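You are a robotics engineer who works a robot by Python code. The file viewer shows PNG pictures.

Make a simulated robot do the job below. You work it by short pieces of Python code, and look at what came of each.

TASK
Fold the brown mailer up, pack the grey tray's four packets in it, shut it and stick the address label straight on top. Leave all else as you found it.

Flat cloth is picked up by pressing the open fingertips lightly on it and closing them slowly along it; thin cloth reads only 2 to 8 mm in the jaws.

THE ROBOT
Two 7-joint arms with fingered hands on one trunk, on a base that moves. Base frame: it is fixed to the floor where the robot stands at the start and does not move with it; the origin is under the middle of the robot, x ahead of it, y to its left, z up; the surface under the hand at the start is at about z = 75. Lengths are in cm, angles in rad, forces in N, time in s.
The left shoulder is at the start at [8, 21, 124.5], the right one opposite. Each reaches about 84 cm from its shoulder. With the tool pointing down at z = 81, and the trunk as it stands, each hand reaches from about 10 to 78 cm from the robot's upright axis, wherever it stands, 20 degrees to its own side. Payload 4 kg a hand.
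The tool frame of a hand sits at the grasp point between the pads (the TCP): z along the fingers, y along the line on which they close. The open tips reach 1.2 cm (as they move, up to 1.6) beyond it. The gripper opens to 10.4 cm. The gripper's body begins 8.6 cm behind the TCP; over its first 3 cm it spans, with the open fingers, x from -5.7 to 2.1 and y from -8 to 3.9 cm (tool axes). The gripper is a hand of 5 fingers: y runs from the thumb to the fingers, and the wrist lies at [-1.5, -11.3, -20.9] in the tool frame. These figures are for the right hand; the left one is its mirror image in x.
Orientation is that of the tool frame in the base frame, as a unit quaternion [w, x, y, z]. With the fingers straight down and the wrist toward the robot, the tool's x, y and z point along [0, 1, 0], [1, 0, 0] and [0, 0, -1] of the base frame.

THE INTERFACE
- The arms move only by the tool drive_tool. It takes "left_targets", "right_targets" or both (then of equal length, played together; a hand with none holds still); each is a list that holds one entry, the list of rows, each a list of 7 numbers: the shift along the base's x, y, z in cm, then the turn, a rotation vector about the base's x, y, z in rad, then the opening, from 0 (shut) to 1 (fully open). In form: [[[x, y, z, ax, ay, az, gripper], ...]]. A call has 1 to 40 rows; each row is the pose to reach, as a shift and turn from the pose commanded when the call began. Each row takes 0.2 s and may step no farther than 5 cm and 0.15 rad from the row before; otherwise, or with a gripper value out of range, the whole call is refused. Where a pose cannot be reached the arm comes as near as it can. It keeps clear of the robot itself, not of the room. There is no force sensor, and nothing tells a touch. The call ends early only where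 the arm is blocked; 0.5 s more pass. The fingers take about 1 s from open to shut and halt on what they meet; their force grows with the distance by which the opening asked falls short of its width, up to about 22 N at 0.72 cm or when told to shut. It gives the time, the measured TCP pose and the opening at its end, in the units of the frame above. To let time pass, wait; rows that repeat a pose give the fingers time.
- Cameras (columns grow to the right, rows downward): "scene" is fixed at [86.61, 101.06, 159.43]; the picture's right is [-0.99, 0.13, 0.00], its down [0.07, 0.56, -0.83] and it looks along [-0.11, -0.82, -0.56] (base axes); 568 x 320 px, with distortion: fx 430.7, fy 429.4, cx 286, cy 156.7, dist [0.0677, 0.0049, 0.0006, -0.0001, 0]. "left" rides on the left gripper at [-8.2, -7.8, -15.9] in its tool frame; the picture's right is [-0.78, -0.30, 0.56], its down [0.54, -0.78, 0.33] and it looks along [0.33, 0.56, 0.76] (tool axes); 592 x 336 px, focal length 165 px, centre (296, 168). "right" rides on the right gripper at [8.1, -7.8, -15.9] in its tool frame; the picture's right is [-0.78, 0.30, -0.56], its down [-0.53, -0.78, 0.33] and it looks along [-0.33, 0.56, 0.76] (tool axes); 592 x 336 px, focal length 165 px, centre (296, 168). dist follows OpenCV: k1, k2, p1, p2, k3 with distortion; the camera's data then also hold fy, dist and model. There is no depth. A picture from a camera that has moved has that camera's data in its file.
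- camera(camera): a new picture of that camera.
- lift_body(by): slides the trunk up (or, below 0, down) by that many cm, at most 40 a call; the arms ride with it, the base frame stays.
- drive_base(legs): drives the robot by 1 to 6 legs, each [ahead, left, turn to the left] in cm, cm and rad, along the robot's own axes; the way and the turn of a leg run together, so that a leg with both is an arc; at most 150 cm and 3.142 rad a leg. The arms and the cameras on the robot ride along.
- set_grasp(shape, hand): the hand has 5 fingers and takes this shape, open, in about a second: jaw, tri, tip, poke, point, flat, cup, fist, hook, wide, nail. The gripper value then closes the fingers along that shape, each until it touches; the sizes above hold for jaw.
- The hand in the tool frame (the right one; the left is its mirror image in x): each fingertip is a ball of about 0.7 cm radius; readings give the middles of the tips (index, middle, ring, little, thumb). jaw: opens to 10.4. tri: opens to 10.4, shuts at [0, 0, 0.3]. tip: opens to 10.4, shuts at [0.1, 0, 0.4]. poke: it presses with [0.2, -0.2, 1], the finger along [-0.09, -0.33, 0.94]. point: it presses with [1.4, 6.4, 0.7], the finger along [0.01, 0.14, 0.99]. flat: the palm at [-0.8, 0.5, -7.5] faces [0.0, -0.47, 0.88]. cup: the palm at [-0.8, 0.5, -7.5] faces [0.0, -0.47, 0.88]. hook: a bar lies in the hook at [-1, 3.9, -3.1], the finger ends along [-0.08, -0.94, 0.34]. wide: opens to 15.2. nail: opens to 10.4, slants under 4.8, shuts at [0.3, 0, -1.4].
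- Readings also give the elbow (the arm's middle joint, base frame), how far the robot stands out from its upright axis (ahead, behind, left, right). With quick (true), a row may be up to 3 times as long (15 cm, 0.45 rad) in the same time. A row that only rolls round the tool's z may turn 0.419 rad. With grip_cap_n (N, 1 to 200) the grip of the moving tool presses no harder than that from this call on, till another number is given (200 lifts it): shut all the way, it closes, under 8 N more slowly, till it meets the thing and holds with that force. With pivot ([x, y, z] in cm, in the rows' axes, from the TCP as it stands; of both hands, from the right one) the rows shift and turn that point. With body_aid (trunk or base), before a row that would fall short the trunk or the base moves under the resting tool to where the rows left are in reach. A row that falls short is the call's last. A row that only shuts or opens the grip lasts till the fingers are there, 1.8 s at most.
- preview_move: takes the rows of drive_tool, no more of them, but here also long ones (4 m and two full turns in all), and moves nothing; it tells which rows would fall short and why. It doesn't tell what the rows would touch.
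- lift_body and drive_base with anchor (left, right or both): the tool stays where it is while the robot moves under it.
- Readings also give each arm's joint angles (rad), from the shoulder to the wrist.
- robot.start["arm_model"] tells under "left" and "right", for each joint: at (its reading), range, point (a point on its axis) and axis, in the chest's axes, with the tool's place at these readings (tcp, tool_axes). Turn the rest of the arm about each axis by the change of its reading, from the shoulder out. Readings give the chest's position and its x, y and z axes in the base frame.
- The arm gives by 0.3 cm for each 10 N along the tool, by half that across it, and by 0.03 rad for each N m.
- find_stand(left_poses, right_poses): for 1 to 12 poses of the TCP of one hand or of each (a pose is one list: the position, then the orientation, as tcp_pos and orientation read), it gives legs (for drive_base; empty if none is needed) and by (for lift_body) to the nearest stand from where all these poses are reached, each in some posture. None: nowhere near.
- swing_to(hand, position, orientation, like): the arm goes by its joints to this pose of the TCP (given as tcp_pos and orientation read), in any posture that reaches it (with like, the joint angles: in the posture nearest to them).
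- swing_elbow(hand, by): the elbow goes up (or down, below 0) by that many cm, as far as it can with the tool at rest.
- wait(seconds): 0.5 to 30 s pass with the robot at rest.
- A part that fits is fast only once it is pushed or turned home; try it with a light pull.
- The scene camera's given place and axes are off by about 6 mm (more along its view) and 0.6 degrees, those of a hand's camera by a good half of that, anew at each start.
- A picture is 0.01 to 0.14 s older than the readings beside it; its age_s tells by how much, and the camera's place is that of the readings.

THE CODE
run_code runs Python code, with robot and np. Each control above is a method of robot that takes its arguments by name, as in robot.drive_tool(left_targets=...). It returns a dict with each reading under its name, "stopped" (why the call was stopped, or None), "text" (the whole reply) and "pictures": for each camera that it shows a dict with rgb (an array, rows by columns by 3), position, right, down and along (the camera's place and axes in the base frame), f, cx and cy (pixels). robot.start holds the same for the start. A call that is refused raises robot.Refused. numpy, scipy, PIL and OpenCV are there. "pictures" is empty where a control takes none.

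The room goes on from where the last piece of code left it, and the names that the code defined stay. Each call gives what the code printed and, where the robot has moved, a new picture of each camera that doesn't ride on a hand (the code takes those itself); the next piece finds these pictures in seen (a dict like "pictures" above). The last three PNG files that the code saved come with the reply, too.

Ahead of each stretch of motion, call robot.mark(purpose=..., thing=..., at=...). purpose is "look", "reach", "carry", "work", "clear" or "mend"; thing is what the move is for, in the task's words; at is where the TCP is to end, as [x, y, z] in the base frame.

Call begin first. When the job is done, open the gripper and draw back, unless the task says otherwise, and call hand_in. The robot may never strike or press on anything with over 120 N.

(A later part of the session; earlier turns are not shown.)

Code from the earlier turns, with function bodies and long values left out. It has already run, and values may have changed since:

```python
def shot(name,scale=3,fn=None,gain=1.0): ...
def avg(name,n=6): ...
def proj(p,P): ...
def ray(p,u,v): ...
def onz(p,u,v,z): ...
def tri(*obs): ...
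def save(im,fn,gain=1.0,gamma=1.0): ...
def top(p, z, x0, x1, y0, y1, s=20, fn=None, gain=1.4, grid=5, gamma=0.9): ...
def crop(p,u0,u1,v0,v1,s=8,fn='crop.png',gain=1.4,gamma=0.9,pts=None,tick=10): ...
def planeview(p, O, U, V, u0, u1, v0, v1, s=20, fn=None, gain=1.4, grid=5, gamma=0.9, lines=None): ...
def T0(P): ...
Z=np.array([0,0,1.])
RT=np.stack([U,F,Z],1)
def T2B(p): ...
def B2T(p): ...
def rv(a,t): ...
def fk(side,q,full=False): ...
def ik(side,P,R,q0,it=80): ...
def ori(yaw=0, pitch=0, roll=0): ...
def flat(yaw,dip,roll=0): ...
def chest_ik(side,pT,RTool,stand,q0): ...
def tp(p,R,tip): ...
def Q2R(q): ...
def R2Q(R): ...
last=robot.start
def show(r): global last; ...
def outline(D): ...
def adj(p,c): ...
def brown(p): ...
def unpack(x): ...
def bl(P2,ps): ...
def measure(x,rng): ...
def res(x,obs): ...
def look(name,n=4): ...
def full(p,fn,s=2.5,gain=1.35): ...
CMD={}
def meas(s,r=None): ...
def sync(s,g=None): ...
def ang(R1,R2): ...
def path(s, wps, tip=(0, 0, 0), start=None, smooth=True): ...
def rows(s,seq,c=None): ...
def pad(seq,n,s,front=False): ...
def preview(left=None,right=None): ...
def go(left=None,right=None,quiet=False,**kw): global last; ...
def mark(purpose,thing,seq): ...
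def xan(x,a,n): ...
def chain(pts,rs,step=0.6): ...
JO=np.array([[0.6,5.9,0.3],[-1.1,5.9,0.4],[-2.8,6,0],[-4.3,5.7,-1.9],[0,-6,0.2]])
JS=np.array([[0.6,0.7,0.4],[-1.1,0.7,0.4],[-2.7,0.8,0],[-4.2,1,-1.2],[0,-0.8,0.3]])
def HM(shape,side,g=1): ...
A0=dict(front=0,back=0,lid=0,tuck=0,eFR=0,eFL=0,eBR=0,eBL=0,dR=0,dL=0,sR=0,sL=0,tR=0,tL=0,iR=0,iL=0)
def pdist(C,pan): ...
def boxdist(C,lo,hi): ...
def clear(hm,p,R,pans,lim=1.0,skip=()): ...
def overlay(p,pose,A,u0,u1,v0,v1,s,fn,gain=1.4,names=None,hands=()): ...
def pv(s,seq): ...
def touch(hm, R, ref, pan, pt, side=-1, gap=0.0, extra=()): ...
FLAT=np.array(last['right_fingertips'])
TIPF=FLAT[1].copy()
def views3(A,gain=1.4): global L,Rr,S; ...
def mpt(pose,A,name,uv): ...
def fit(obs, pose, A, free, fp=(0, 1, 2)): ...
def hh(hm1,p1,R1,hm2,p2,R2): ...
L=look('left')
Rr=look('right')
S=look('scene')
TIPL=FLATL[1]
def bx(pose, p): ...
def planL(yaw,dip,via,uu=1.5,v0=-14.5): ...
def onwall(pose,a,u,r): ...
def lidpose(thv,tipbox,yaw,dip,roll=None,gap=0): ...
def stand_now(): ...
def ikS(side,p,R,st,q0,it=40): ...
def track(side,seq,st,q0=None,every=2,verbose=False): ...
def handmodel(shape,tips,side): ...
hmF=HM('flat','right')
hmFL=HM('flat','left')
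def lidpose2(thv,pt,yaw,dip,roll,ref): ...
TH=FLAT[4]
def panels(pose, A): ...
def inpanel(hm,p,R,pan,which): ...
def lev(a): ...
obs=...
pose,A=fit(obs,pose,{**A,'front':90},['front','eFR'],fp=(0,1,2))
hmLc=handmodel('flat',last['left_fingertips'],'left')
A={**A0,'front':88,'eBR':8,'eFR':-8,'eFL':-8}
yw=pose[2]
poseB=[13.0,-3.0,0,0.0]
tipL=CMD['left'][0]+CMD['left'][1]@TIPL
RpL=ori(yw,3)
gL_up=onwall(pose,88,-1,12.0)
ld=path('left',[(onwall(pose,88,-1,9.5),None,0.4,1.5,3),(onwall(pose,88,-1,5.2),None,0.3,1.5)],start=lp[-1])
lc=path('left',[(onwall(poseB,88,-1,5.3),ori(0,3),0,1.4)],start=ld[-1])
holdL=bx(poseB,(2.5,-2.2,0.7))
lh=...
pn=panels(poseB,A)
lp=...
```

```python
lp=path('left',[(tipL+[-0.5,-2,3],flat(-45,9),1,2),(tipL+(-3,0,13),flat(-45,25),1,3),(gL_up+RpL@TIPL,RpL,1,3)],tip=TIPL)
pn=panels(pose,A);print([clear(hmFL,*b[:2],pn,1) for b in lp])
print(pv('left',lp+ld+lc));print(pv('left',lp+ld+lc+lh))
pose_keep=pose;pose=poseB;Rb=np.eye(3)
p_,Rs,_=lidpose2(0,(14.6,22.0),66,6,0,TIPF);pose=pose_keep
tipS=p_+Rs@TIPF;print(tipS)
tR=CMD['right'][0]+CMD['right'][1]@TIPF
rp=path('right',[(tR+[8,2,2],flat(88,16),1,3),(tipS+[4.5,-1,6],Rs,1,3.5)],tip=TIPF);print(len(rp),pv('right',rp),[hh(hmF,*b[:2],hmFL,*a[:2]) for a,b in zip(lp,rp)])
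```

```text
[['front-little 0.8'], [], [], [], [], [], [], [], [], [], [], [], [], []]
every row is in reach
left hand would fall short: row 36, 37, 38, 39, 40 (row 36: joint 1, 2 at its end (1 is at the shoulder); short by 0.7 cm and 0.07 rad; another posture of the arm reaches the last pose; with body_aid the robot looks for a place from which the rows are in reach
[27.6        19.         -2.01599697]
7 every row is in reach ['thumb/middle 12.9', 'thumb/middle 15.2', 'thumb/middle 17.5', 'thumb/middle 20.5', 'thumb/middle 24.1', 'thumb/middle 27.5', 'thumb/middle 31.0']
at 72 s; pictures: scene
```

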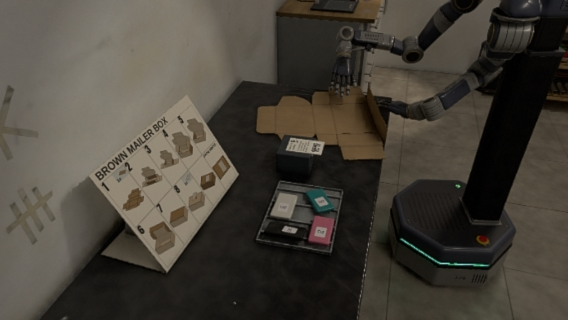

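```python
lp=path('left',[(tipL+[-0.5,-2,3],flat(-45,9),1,2),(tipL+(-3,0,13),flat(-45,25),1,3)],tip=TIPL)
mark('mend','brown mailer',lp)
r=go(lp,rp)
st=stand_now();q0=np.array(last['left_joint angles'])
def fkT(side,q,st):
    p,R,pts,_=fk(side,q,True);Rc=np.array([[0,1,0],[-1,0,0],[0,0,1.]])@rv(Z,-st[2]);o=np.array([st[0],st[1],49.55+st[3]])
    return Rc.T@(p+[0.26,0.08,0])+o,Rc.T@R,(pts+[0.26,0.08,0])@Rc+o
for seed in([0.3,0.3,0,1.9,0,-1.7,0],[0.6,0.4,-0.6,1.9,0.3,-1.7,0],[-0.3,0.3,0.5,1.9,0,-1.7,0]):
    q1,ep,er,mg=ikS('left',gL_up,RpL,st,seed,80);print(q1.round(2),ep,mg,fkT('left',q1,st)[2][3].round(0))
    for t in np.linspace(0,1,6):
        p,R,pts=fkT('left',q0+(q1-q0)*t,st);print('   ',p.round(1),(p+R@TIPL).round(1),clear(hmFL,p,R,pn,2))
views3(A)
```

```text
stopped: None t 75.3
left [  4.6  -14.76  14.15] y [0.7  0.71 0.05] z [ 0.03  0.04 -1.  ] w 0.0 q [ 1.82 -1.09 -1.51  2.3  -0.44 -2.01 -1.67] elb [ 22. -33.  26.]
right [39.98 13.42 -1.83] y [-0.85  0.37  0.38] z [-0.35  0.15 -0.93] w 0.02 q [ 0.82  0.62 -0.32  0.9   1.23 -1.47 -1.61] elb [ 48. -21.  14.]
left err [-0.03  0.16 -0.14] 0.003 tips [[-1.16, 9.41, -2.07], [1.06, 10.71, -1.89], [3.34, 9.81, -2.44], [5.51, 7.6, -3.56], [-4.02, 5.67, -4.69]]
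right err [-0.06  0.03 -0.14] 0.008 tips [[1.2, 9.61, -2.39], [-1.1, 10.34, -1.54], [-3.31, 9.86, -2.43], [-5.47, 7.64, -3.6], [3.97, 5.63, -4.72]]
[-0.78  0.27  0.19  2.07 -0.44 -1.72  0.42] 3.972054645195637e-15 0.2903077162029428 [  1. -39.  10.]
    [  4.3 -15.5  14.3] [10.9 -7.4 16.8] []
    [  6.5 -27.6   4.7] [ 12.8 -19.2   2.2] []
    [ -0.6 -33.1   0.2] [  2.9 -24.7  -5.6] []
    [ -7.6 -27.7   0.3] [ -7.4 -18.   -4.3] []
    [ -6.2 -16.1   4.7] [-8.  -5.5  4.2] ['front-index -0.5', 'eFL-index 0.5']
    [ 5.1 -6.9 12. ] [ 1.3  3.  14.4] []
[-0.44  0.27 -0.19  2.07 -0.38 -1.75  0.51] 1.4458497151625688e-14 0.2542225493627073 [ -2. -37.  10.]
    [  4.3 -15.5  14.3] [10.9 -7.4 16.8] []
    [  6.6 -25.5   5.8] [ 12.7 -16.8   3.9] []
    [  1.6 -30.5   1.2] [  5.2 -21.6  -3.8] []
    [ -4.1 -26.7   0.5] [ -3.8 -16.8  -3.8] []
    [ -3.9 -16.6   4.2] [-5.8 -6.   3.4] ['front-middle -0.9', 'eFL-middle 0.3']
    [ 5.1 -6.9 12. ] [ 1.3  3.  14.4] []
[-1.16  0.32  0.63  2.07 -0.53 -1.66  0.32] 2.1186360118499727e-14 0.34577517292446647 [  4. -40.  11.]
    [  4.3 -15.5  14.3] [10.9 -7.4 16.8] []
    [  5.7 -29.9   3.5] [ 12.2 -21.9   0.4] []
    [ -4.3 -35.2  -0.4] [ -1.1 -27.2  -7. ] []
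    [-12.2 -27.2   1.3] [-12.3 -17.4  -3.3] []
    [ -8.7 -14.3   6.5] [-10.4  -3.6   6.7] ['front-thumb 0.1', 'eFL-thumb 1.4']
    [ 5.1 -6.9 12. ] [ 1.3  3.  14.4] []
at 75 s; pictures: scene, a.png, b.png, c.png
```

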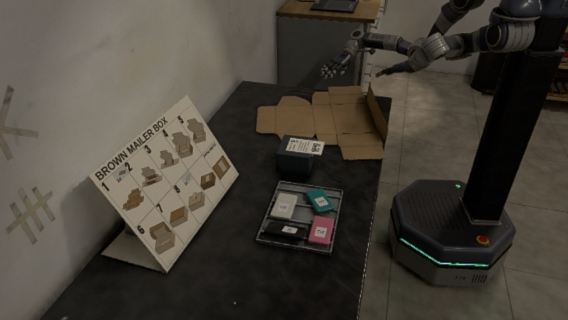

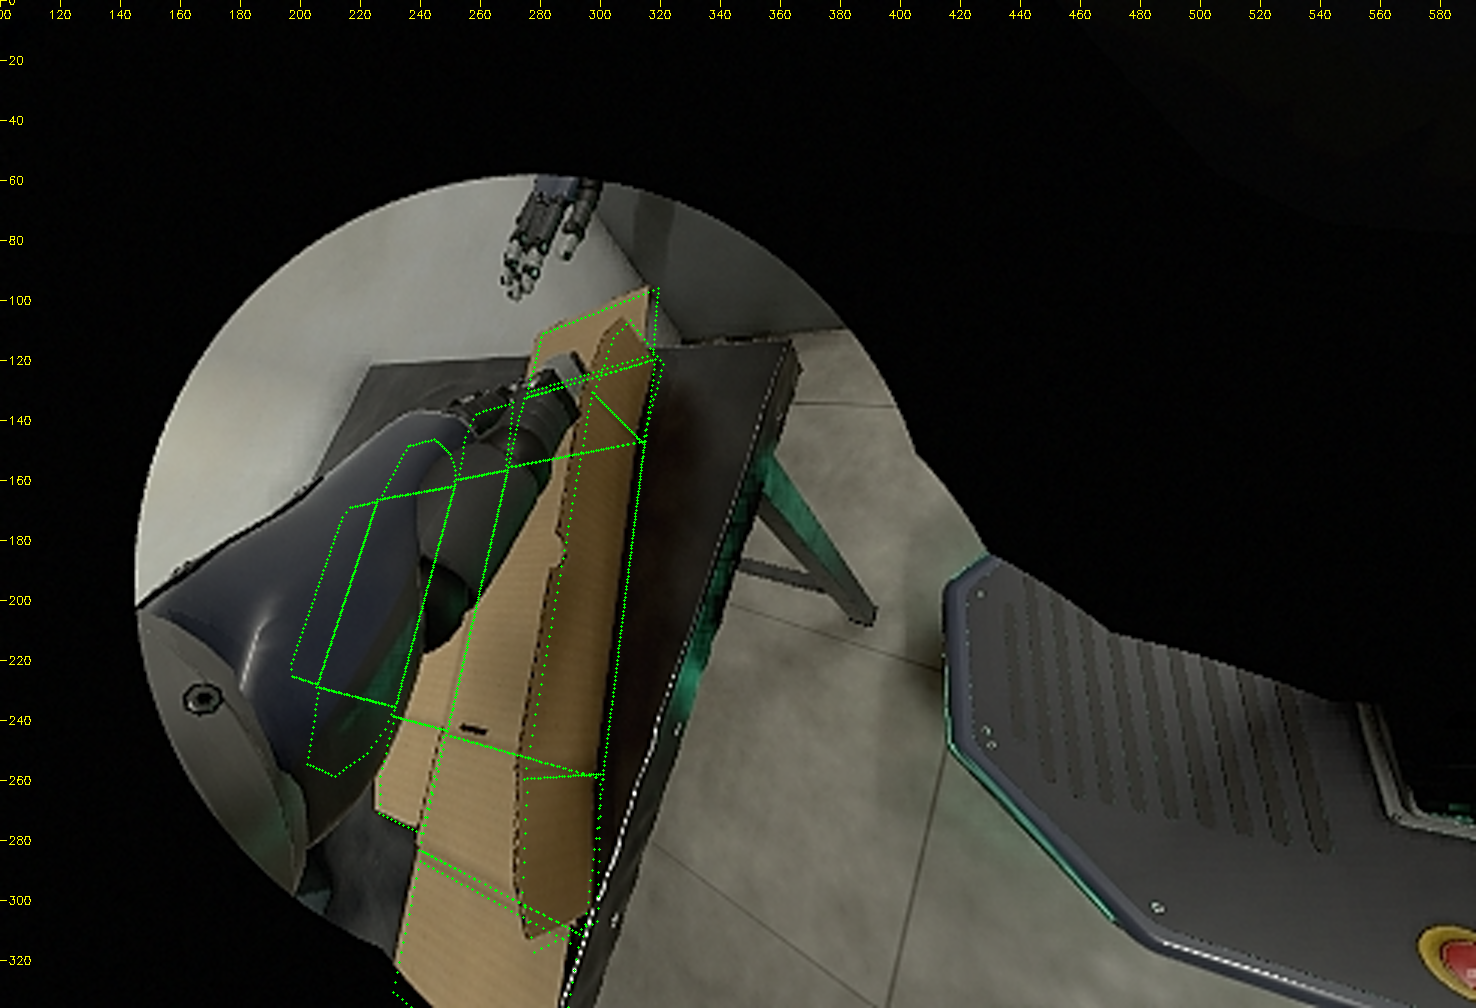

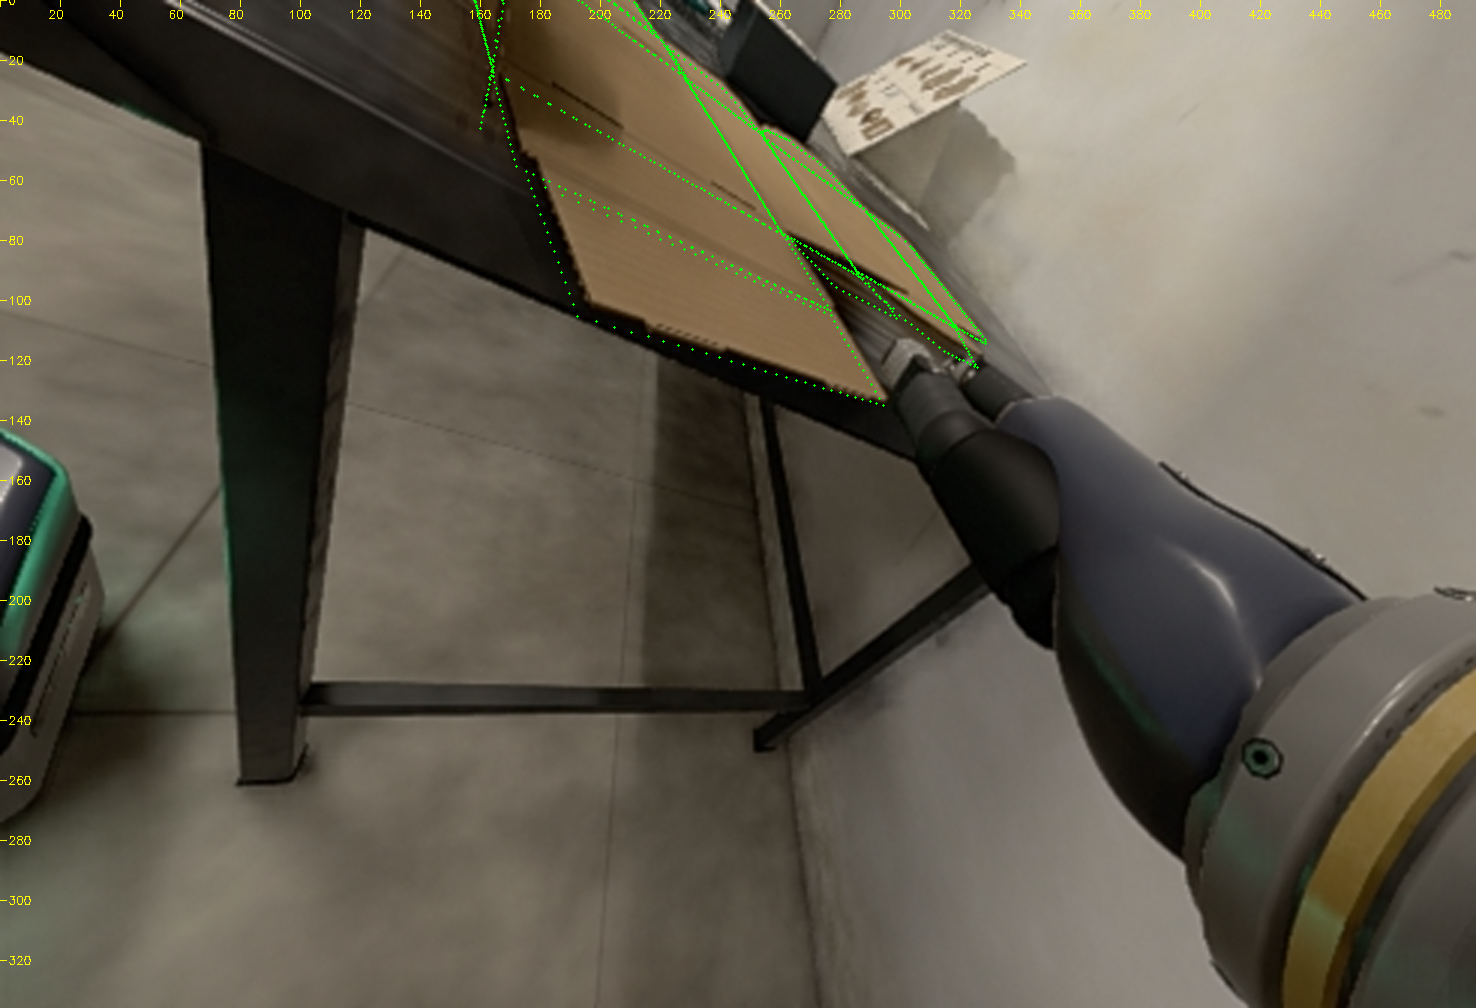

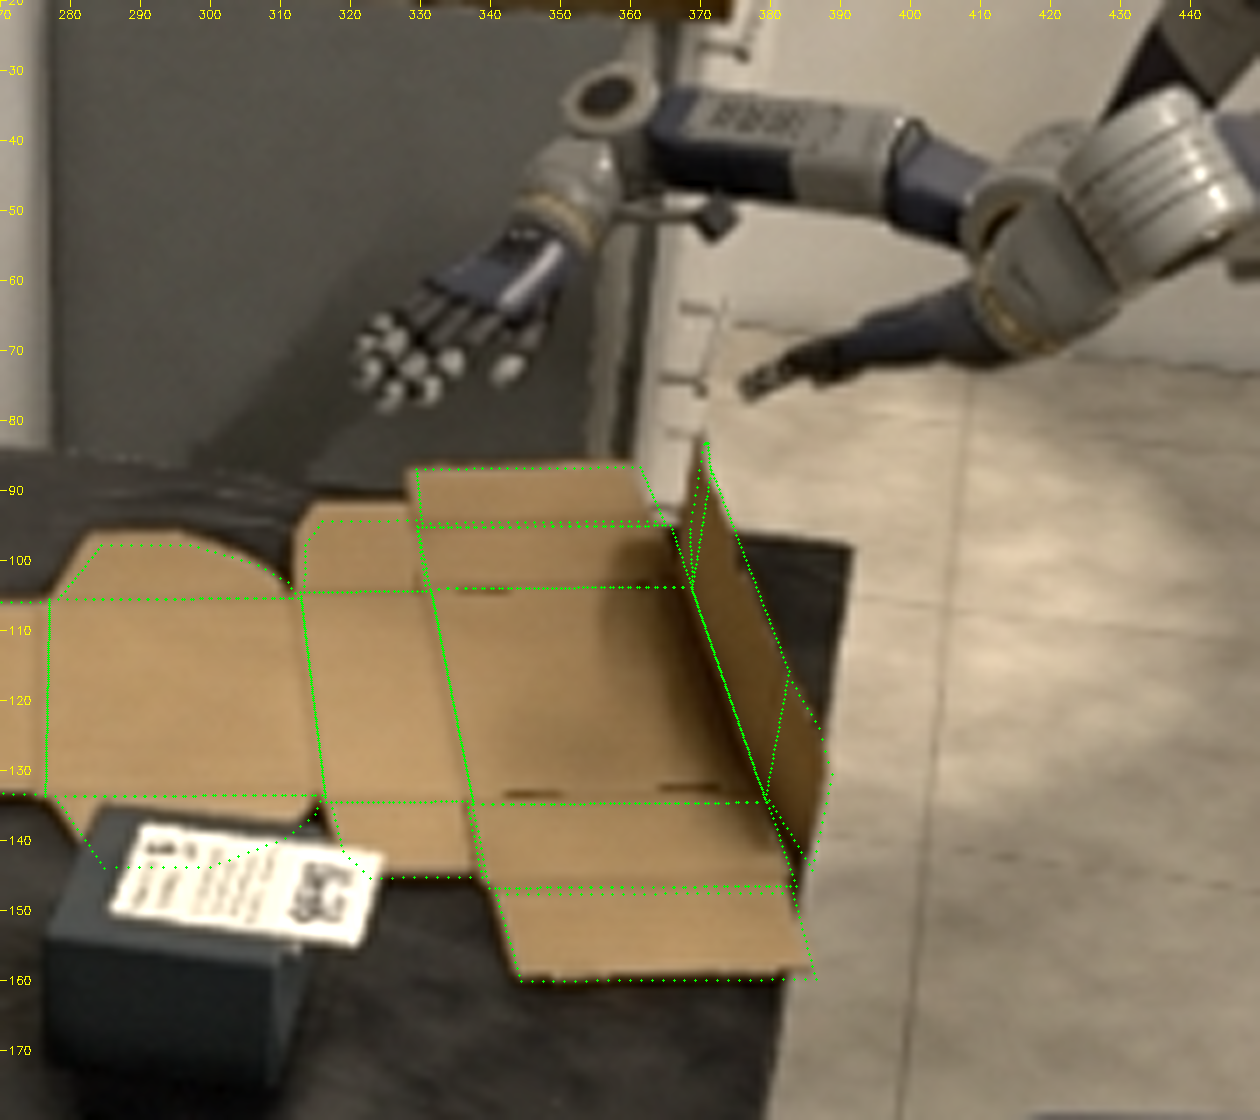

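```python
for tgt,Rt in[((4.5,-9,20),RpL),((4.5,-9,24),RpL),((3,-12,20),ori(0,15))]:
  for seed in([0.6,0.4,-0.6,1.9,0.3,-1.7,0],[1.2,0.6,-1.2,2.1,0.5,-1.7,0]):
    q1,ep,er,mg=ikS('left',tgt,Rt,st,seed,60);print(tgt,q1.round(2),round(ep,2),round(mg,2),fkT('left',q1,st)[2][3].round(0))
    o=[]
    for t in np.linspace(0,1,9):
        p,R,pts=fkT('left',q0+(q1-q0)*t,st);o.append((tuple(int(v) for v in p.round()),int((p+R@TIPL)[2]),clear(hmFL,p,R,pn,3)))
    print('   ',o)
```

```text
(4.5, -9, 20) [-1.18  0.61  0.64  2.18 -0.74 -1.89  0.03] 0.0 0.12 [ 11. -35.  14.]
    [((4, -16, 14), 16, []), ((6, -26, 7), 5, []), ((0, -33, 3), -2, []), ((-8, -35, 2), -4, []), ((-14, -31, 5), -1, []), ((-16, -23, 9), 5, ['eFL-index 1.9']), ((-12, -16, 13), 13, []), ((-5, -11, 17), 19, []), ((4, -9, 20), 22, [])]
(4.5, -9, 20) [ 0.47  1.73 -1.62  2.18  0.99 -1.58  1.8 ] 0.0 0.38 [-23. -22.  45.]
    [((4, -16, 14), 16, []), ((3, -17, 11), 11, []), ((2, -18, 8), 8, ['front-ring 0.5']), ((1, -18, 7), 6, ['front-ring -0.6']), ((0, -17, 7), 6, ['front-middle -0.4', 'eFL-little 3.0']), ((-1, -15, 9), 8, ['front-index 0.8']), ((0, -13, 11), 11, []), ((2, -11, 15), 16, []), ((5, -9, 20), 22, [])]
(4.5, -9, 24) [ 0.49  1.81 -1.48  2.17  1.14 -1.63  1.73] 0.0 0.35 [-24. -23.  47.]
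    [((4, -16, 14), 16, []), ((3, -17, 10), 11, []), ((1, -18, 8), 7, ['front-ring 0.2']), ((-1, -18, 7), 6, ['front-ring -0.7', 'eFL-little 2.5']), ((-2, -17, 8), 6, ['front-index -0.5', 'eFL-little 2.3']), ((-3, -15, 10), 9, ['front-index 2.5']), ((-2, -12, 14), 13, []), ((0, -10, 18), 19, []), ((5, -9, 24), 26, [])]
(4.5, -9, 24) [ 0.49  1.81 -1.48  2.17  1.14 -1.63  1.73] 0.0 0.35 [-24. -23.  47.]
    [((4, -16, 14), 16, []), ((3, -17, 10), 11, []), ((1, -18, 8), 7, ['front-ring 0.2']), ((-1, -18, 7), 6, ['front-ring -0.7', 'eFL-little 2.5']), ((-2, -17, 8), 6, ['front-index -0.5', 'eFL-little 2.3']), ((-3, -15, 10), 9, ['front-index 2.5']), ((-2, -12, 14), 13, []), ((0, -10, 18), 19, []), ((5, -9, 24), 26, [])]
(3, -12, 20) [ 0.09  0.24 -0.64  2.47 -0.16 -1.8   0.27] 0.0 0.1 [ -6. -39.  10.]
    [((4, -16, 14), 16, []), ((5, -20, 10), 10, []), ((4, -24, 8), 6, []), ((2, -26, 6), 4, []), ((0, -26, 6), 3, []), ((-2, -23, 8), 6, []), ((-3, -20, 10), 10, ['front-middle 2.1']), ((-1, -16, 14), 16, []), ((3, -12, 20), 24, [])]
(3, -12, 20) [ 0.75  1.22 -1.61  2.47  0.42 -1.65  1.31] 0.0 0.1 [-27. -29.  29.]
    [((4, -16, 14), 16, []), ((2, -18, 11), 12, []), ((0, -19, 10), 10, ['front-middle 1.8']), ((-2, -18, 10), 9, ['front-middle 1.5']), ((-3, -17, 11), 11, []), ((-3, -15, 13), 14, []), ((-2, -14, 15), 17, []), ((0, -13, 17), 21, []), ((3, -12, 20), 24, [])]
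at 75 s; pictures: none, as the robot has not moved
```

```python
best=[]
def mind(hm,p,R,pn):
    S_=hm[0];C=p+S_[:,:3]@R.T
    return min([(pdist(C,v)[0]-S_[:,3]).min() for k,v in pn.items() if k in('front','eFL','eFR','base','sL')]+[(boxdist(C,(-150,-12.1,-3.5),(26.7,56,0))-S_[:,3]).min()])
for tgt in[(3,-12,20),(4,-13,23),(2,-15,22),(5,-12,26),(0,-14,25)]:
  for yv,pt in[(0,15),(0,30),(-20,20),(10,25),(-35,20)]:
    for seed in([0.6,0.4,-0.6,2.3,0.3,-1.7,0.3],[1.2,0.8,-1.4,2.3,0.4,-1.7,1.0],[1.5,0.6,-1.6,2.4,0.2,-1.7,0.3]):
        q1,ep,er,mg=ikS('left',tgt,ori(yv,pt),st,seed,25)
        if ep>0.1:continue
        ps_=[fkT('left',q0+(q1-q0)*t,st) for t in np.linspace(0,1,9)]
        best.append((round(min(mind(hmFL,p,R,pn) for p,R,_ in ps_),1),round(min(p[2] for p,_,_ in ps_),1),round(mg,2),tgt,yv,pt,q1.round(2),ps_[-1][2][3].round(0)))
best.sort(key=lambda b:-b[0])
for b in best[:14]:print(b)
```

```text
(np.float64(6.1), np.float64(12.2), np.float64(0.1), (2, -15, 22), -35, 20, array([ 1.42,  0.96, -1.46,  2.46,  1.15, -1.11,  0.08]), array([-27., -47.,  22.]))
(np.float64(5.8), np.float64(11.8), np.float64(0.1), (2, -15, 22), -35, 20, array([ 1.35,  0.68, -1.32,  2.46,  1.09, -1.36, -0.05]), array([-22., -45.,  16.]))
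(np.float64(5.4), np.float64(11.7), np.float64(0.2), (3, -12, 20), -35, 20, array([ 1.31,  0.97, -1.55,  2.37,  1.01, -1.01,  0.13]), array([-28., -44.,  22.]))
(np.float64(5.2), np.float64(11.4), np.float64(0.2), (3, -12, 20), -35, 20, array([ 1.26,  0.65, -1.39,  2.37,  0.96, -1.28, -0.06]), array([-21., -44.,  15.]))
(np.float64(4.9), np.float64(11.6), np.float64(0.09), (3, -12, 20), -20, 20, array([ 1.2 ,  0.57, -1.5 ,  2.48,  0.53, -1.37,  0.27]), array([-19., -43.,  14.]))
(np.float64(4.8), np.float64(11.3), np.float64(0.14), (4, -13, 23), -35, 20, array([ 1.2 ,  1.  , -1.39,  2.42,  1.06, -1.14,  0.24]), array([-28., -42.,  23.]))
(np.float64(4.8), np.float64(11.0), np.float64(0.16), (0, -14, 25), -35, 20, array([ 1.34,  0.99, -1.22,  2.4 ,  1.32, -1.22,  0.05]), array([-28., -45.,  22.]))
(np.float64(4.6), np.float64(11.6), np.float64(0.09), (3, -12, 20), -20, 20, array([ 1.21,  0.89, -1.62,  2.48,  0.56, -1.21,  0.55]), array([-27., -42.,  21.]))
(np.float64(4.6), np.float64(10.9), np.float64(0.14), (4, -13, 23), -35, 20, array([ 1.13,  0.78, -1.25,  2.42,  1.01, -1.33,  0.12]), array([-24., -41.,  18.]))
(np.float64(4.6), np.float64(10.7), np.float64(0.16), (0, -14, 25), -35, 20, array([ 1.26,  0.84, -1.11,  2.4 ,  1.27, -1.37,  0.01]), array([-25., -43.,  19.]))
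(np.float64(4.3), np.float64(12.2), np.float64(0.03), (3, -12, 20), 0, 30, array([ 1.14,  0.68, -2.04,  2.54, -0.33, -1.44,  0.96]), array([-23., -41.,  17.]))
(np.float64(4.3), np.float64(10.2), np.float64(0.1), (2, -15, 22), -35, 20, array([ 1.03,  0.36, -0.91,  2.46,  0.97, -1.67, -0.23]), array([-12., -42.,  11.]))
(np.float64(4.3), np.float64(11.0), np.float64(0.03), (0, -14, 25), -20, 20, array([ 1.26,  1.04, -1.28,  2.54,  0.96, -1.3 ,  0.5 ]), array([-29., -43.,  24.]))
(np.float64(4.1), np.float64(10.8), np.float64(0.03), (0, -14, 25), -20, 20, array([ 1.2 ,  0.89, -1.19,  2.54,  0.93, -1.43,  0.41]), array([-26., -42.,  20.]))
at 75 s; pictures: none, as the robot has not moved
```

```python
tgt=np.array([3,-12,20.]);Rt=ori(-35,20)
robot.mark(purpose='mend',thing='brown mailer',at=T2B(tgt).round(1).tolist())
r=robot.swing_to(hand='left',position=T2B(tgt).tolist(),orientation=[float(v) for v in R2Q(RT@Rt)],like=[1.31,0.97,-1.55,2.37,1.01,-1.01,0.13]);show(r)
sync('left')
lp=path('left',[(gL_up,RpL,1,3)])
ld=path('left',[(onwall(pose,88,-1,9.5),None,0.4,1.5,3),(onwall(pose,88,-1,5.2),None,0.3,1.5)],start=lp[-1])
print(pv('left',lp+ld+lc+lh))
views3(A)
```

```text
stopped: None t 80.5
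left [  2.89 -11.93  20.03] y [0.54 0.77 0.34] z [ 0.2   0.28 -0.94] w 0.0 q [ 1.34  1.03 -1.58  2.39  1.03 -0.96  0.16] elb [-29. -45.  24.]
right [39.87 13.21 -1.79] y [-0.85  0.37  0.38] z [-0.35  0.15 -0.93] w 0.02 q [ 0.82  0.62 -0.32  0.9   1.23 -1.47 -1.61] elb [ 48. -21.  14.]
every row is in reach
at 81 s; pictures: scene, a.png, b.png, c.png
```

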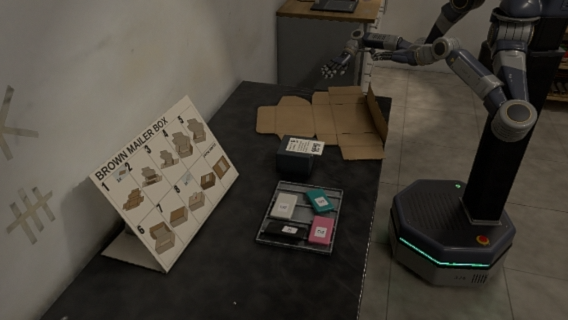

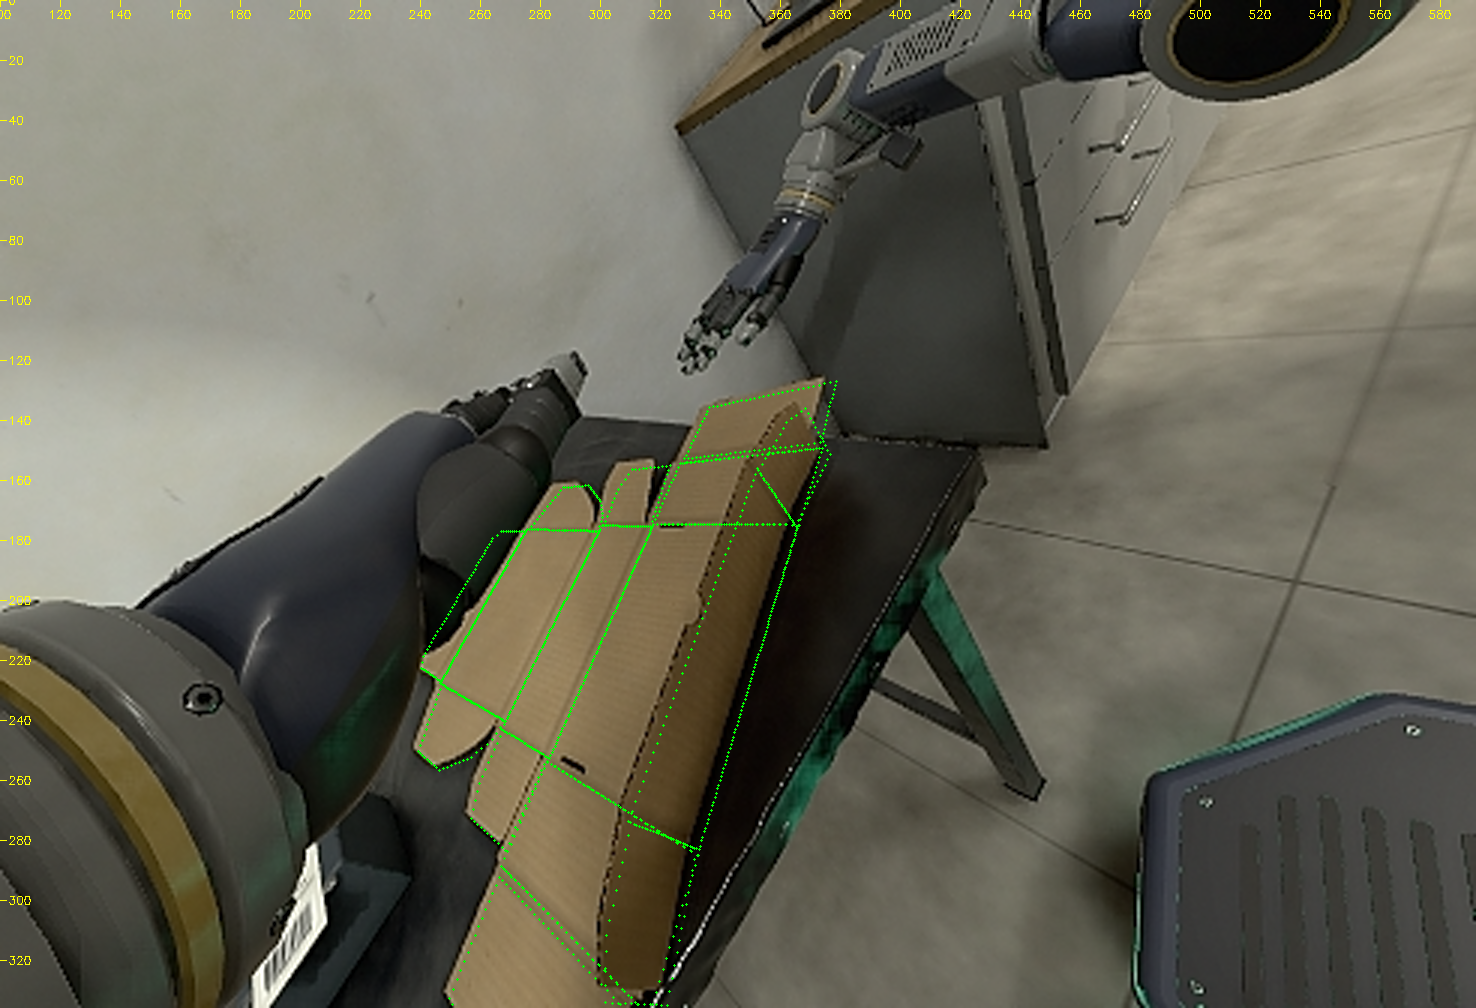

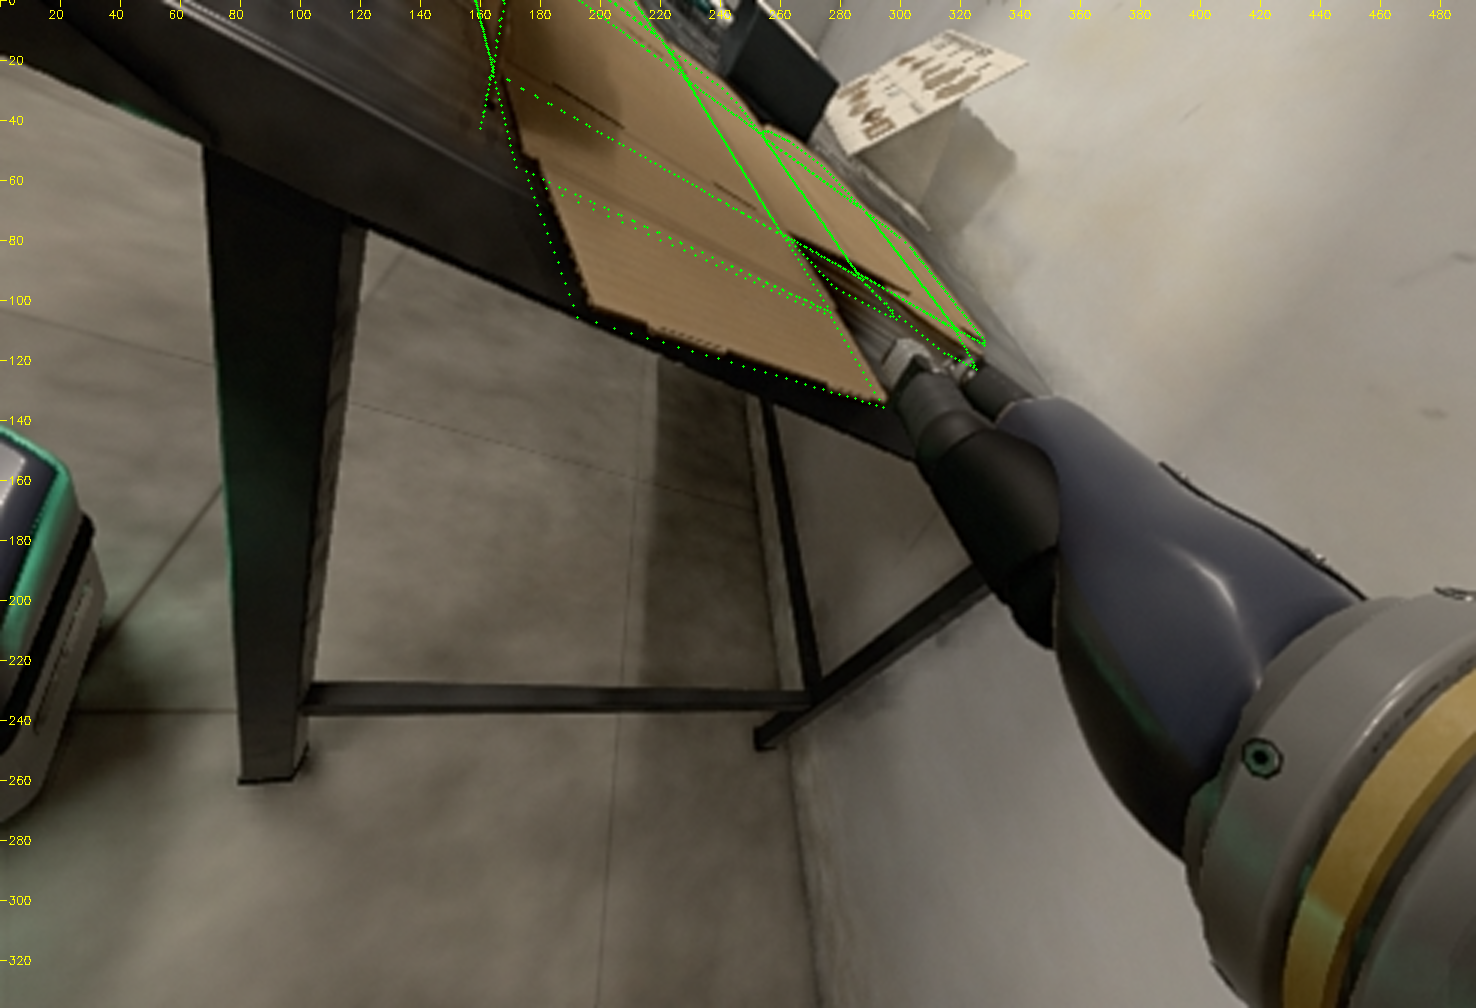

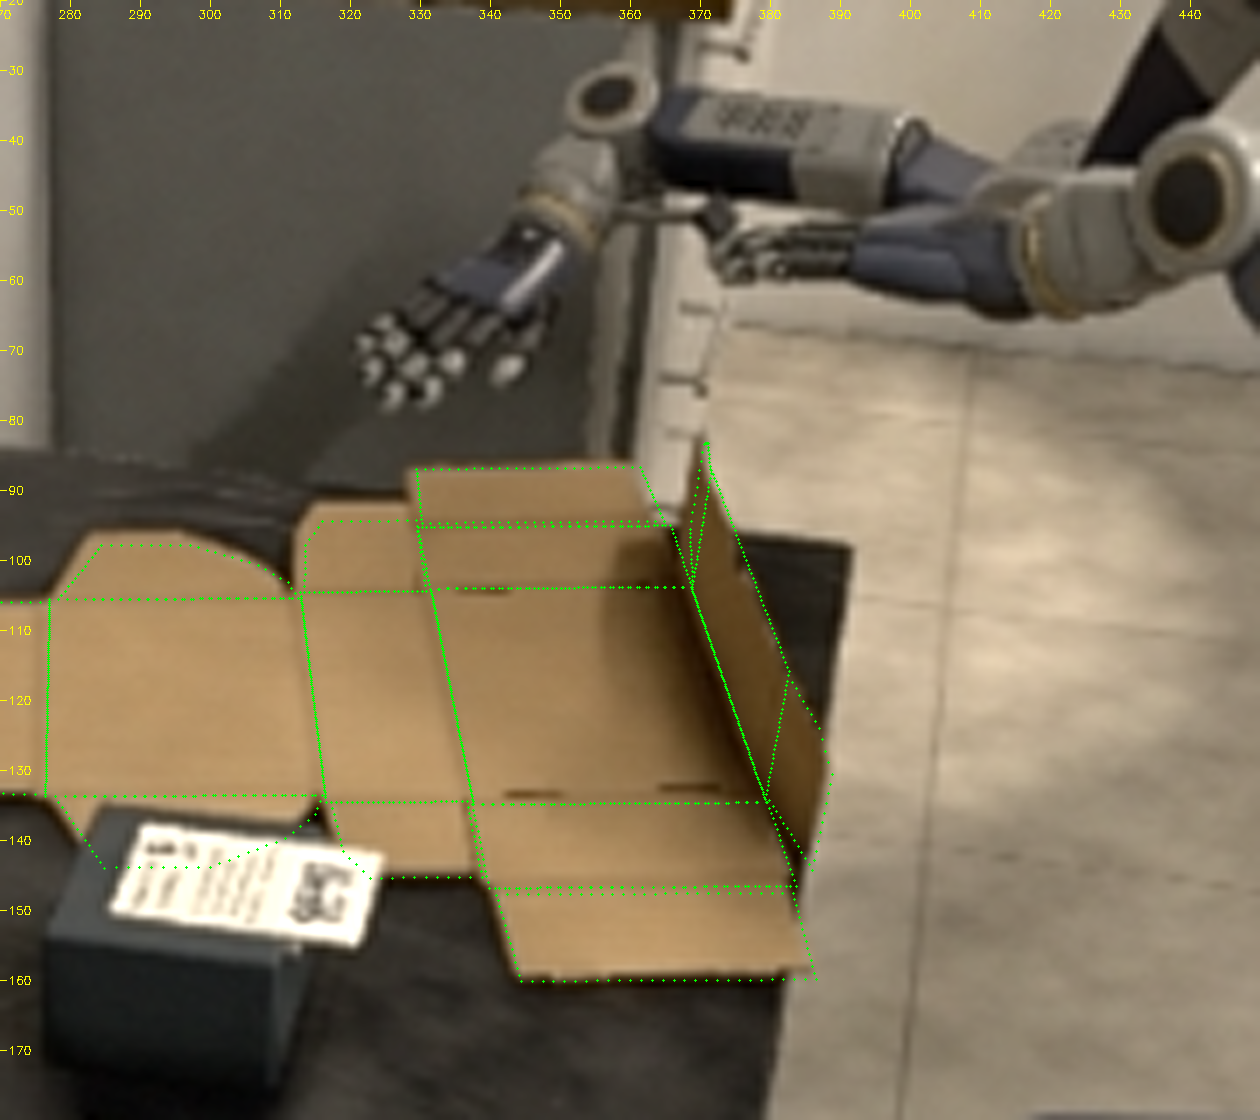

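```python
import time, inspect
print(pose,A)
print(stand_now())
for s in ('left','right'): print(s, meas(s))
print(CMD)
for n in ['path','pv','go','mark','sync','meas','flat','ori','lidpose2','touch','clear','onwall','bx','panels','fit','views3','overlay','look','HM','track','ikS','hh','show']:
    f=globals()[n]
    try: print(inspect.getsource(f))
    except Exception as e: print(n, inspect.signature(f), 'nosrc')
print(len(lp),len(ld),len(lc),len(lh))
print(lp[-1],ld[-1],lc[-1],lh[-1])
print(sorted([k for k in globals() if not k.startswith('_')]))
```

```text
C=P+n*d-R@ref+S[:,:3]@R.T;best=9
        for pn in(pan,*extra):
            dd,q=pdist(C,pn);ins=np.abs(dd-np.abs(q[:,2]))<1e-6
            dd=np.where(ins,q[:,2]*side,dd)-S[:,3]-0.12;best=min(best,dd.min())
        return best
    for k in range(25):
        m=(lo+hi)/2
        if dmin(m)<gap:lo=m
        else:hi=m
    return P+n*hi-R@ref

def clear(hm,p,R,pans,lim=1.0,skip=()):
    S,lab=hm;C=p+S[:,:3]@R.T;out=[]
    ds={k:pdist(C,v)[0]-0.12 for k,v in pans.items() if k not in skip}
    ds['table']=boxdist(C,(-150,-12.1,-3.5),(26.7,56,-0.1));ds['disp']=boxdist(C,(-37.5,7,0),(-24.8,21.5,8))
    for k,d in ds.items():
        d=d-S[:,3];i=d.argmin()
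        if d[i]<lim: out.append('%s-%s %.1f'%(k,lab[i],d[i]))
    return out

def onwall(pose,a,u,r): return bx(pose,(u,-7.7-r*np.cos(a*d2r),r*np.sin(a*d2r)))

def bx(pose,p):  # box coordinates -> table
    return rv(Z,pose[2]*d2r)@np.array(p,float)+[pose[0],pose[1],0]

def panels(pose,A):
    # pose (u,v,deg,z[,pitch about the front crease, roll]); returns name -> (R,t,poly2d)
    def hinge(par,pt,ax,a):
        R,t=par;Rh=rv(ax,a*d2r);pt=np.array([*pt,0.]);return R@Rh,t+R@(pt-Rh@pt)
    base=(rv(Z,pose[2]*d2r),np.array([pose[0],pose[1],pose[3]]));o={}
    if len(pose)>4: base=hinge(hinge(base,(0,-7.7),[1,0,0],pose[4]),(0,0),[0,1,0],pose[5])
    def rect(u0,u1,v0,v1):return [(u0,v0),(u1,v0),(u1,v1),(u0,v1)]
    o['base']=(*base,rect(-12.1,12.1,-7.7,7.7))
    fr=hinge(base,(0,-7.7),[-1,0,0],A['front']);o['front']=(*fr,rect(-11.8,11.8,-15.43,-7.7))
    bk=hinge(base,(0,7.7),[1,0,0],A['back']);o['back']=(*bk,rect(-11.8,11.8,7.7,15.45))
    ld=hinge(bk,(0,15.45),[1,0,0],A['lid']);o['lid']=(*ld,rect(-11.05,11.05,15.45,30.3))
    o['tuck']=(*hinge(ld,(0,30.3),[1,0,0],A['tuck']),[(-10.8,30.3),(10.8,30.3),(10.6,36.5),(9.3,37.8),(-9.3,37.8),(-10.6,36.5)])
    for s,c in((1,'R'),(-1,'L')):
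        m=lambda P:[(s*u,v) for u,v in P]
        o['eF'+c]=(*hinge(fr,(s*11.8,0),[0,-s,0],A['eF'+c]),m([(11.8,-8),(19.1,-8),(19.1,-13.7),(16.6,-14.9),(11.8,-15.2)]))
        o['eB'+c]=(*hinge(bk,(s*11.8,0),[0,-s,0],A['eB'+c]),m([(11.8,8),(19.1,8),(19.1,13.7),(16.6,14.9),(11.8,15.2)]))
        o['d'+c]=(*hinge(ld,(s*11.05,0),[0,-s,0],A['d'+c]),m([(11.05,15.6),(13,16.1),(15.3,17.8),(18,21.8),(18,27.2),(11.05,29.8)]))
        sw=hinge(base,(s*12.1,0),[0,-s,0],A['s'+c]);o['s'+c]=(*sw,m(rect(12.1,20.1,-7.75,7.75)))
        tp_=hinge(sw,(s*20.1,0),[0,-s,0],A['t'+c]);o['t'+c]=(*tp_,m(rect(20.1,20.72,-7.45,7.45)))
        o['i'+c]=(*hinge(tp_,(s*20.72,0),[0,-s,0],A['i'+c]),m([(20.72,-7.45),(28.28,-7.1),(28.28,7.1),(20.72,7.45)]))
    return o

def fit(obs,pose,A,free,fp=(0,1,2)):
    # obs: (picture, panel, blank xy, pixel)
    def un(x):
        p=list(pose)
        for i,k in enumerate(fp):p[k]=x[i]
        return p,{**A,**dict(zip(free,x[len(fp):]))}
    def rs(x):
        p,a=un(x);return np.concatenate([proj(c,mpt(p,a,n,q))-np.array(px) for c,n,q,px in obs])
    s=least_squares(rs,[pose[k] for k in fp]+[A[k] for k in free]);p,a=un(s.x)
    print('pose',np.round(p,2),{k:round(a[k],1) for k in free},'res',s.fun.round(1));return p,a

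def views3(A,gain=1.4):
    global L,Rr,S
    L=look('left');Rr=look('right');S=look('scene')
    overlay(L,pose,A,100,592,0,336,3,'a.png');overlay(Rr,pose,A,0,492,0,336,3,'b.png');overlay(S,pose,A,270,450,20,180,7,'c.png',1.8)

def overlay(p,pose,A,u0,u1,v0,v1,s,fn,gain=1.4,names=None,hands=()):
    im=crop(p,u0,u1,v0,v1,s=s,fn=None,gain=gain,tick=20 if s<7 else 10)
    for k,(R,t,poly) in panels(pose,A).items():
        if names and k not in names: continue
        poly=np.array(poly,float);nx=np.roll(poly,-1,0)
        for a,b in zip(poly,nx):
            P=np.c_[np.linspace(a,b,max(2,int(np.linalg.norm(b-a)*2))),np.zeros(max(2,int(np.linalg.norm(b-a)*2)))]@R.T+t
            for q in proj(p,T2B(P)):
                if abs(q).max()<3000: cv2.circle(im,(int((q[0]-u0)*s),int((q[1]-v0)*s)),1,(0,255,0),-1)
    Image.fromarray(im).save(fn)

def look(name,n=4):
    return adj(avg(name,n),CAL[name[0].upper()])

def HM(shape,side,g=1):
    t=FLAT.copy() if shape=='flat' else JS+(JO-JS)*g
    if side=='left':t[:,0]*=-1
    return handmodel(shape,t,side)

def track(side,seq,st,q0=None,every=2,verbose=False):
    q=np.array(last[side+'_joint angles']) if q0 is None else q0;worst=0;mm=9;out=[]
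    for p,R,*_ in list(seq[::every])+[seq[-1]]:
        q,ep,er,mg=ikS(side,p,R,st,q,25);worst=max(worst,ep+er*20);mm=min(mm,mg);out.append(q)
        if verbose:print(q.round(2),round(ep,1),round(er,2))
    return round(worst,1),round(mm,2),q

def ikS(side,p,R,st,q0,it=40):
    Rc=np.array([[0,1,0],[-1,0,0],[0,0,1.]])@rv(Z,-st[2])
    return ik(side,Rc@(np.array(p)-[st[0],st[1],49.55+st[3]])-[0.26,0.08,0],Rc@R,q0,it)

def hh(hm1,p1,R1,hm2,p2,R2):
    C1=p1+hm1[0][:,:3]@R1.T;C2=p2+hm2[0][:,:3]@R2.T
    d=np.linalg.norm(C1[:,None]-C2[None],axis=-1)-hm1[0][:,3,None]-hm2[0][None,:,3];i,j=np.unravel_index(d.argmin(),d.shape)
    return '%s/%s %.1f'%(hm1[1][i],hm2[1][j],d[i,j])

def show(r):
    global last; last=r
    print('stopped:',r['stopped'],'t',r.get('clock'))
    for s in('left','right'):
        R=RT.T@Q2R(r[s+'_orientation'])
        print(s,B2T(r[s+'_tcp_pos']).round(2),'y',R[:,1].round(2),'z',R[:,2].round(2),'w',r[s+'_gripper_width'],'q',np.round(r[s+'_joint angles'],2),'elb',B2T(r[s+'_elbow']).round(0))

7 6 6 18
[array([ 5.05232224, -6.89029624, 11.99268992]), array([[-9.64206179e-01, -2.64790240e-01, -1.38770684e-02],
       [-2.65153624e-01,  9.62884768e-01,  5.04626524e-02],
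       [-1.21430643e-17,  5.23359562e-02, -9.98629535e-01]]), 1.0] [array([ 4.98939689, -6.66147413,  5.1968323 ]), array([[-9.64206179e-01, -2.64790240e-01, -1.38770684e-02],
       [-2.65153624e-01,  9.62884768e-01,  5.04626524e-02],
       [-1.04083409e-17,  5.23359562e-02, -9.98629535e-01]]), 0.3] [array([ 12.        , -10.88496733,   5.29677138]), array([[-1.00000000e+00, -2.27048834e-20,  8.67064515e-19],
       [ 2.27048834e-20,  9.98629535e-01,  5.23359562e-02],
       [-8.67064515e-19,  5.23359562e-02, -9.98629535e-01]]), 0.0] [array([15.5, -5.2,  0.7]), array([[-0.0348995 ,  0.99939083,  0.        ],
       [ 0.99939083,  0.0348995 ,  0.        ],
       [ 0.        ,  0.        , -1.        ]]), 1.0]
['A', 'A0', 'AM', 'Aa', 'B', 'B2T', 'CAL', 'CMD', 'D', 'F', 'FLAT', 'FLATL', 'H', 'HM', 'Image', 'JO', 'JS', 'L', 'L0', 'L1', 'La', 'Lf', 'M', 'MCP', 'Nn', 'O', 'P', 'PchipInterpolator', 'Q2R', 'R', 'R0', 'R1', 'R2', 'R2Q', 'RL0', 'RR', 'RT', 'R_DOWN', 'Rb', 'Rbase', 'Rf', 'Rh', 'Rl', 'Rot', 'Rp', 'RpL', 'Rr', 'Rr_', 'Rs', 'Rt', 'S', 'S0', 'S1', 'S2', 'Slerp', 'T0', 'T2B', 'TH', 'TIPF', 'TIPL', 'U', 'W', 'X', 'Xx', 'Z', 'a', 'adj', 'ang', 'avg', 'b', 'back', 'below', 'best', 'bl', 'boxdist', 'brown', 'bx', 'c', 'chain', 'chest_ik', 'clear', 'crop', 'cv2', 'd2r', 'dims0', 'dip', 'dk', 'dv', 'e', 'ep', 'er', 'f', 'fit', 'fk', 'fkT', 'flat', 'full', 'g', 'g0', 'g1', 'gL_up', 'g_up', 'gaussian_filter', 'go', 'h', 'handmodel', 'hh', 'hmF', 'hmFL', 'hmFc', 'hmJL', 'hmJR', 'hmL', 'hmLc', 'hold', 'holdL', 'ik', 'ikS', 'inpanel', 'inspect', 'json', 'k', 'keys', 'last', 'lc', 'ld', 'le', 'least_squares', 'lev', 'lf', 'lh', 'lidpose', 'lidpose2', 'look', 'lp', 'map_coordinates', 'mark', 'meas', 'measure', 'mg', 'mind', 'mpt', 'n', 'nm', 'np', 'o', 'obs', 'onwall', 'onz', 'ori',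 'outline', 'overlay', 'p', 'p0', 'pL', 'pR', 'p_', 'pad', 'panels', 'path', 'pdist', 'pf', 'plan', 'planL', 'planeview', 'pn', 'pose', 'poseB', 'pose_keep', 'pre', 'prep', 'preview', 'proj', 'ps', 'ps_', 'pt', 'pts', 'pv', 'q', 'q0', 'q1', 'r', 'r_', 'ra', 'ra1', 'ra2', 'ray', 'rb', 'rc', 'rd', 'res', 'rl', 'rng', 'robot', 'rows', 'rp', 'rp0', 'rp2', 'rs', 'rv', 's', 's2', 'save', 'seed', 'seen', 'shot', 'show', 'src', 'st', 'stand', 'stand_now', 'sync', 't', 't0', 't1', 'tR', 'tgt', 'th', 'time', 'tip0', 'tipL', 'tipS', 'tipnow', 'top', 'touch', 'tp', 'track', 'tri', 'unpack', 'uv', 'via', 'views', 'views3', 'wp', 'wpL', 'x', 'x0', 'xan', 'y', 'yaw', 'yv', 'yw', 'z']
at 81 s; pictures: none, as the robot has not moved
```

```python
print(FLAT,JO,JS,TH,TIPF)
views3(A)
```

```text
[[ 1.07  9.44 -2.08]
 [-0.98 10.59 -1.84]
 [-3.27  9.68 -2.43]
 [-5.54  7.63 -3.55]
 [ 4.02  5.68 -4.65]] [[ 0.6  5.9  0.3]
 [-1.1  5.9  0.4]
 [-2.8  6.   0. ]
 [-4.3  5.7 -1.9]
 [ 0.  -6.   0.2]] [[ 0.6  0.7  0.4]
 [-1.1  0.7  0.4]
 [-2.7  0.8  0. ]
 [-4.2  1.  -1.2]
 [ 0.  -0.8  0.3]] [ 4.02  5.68 -4.65] [-0.98 10.59 -1.84]
at 81 s; pictures: a.png, b.png, c.png
```

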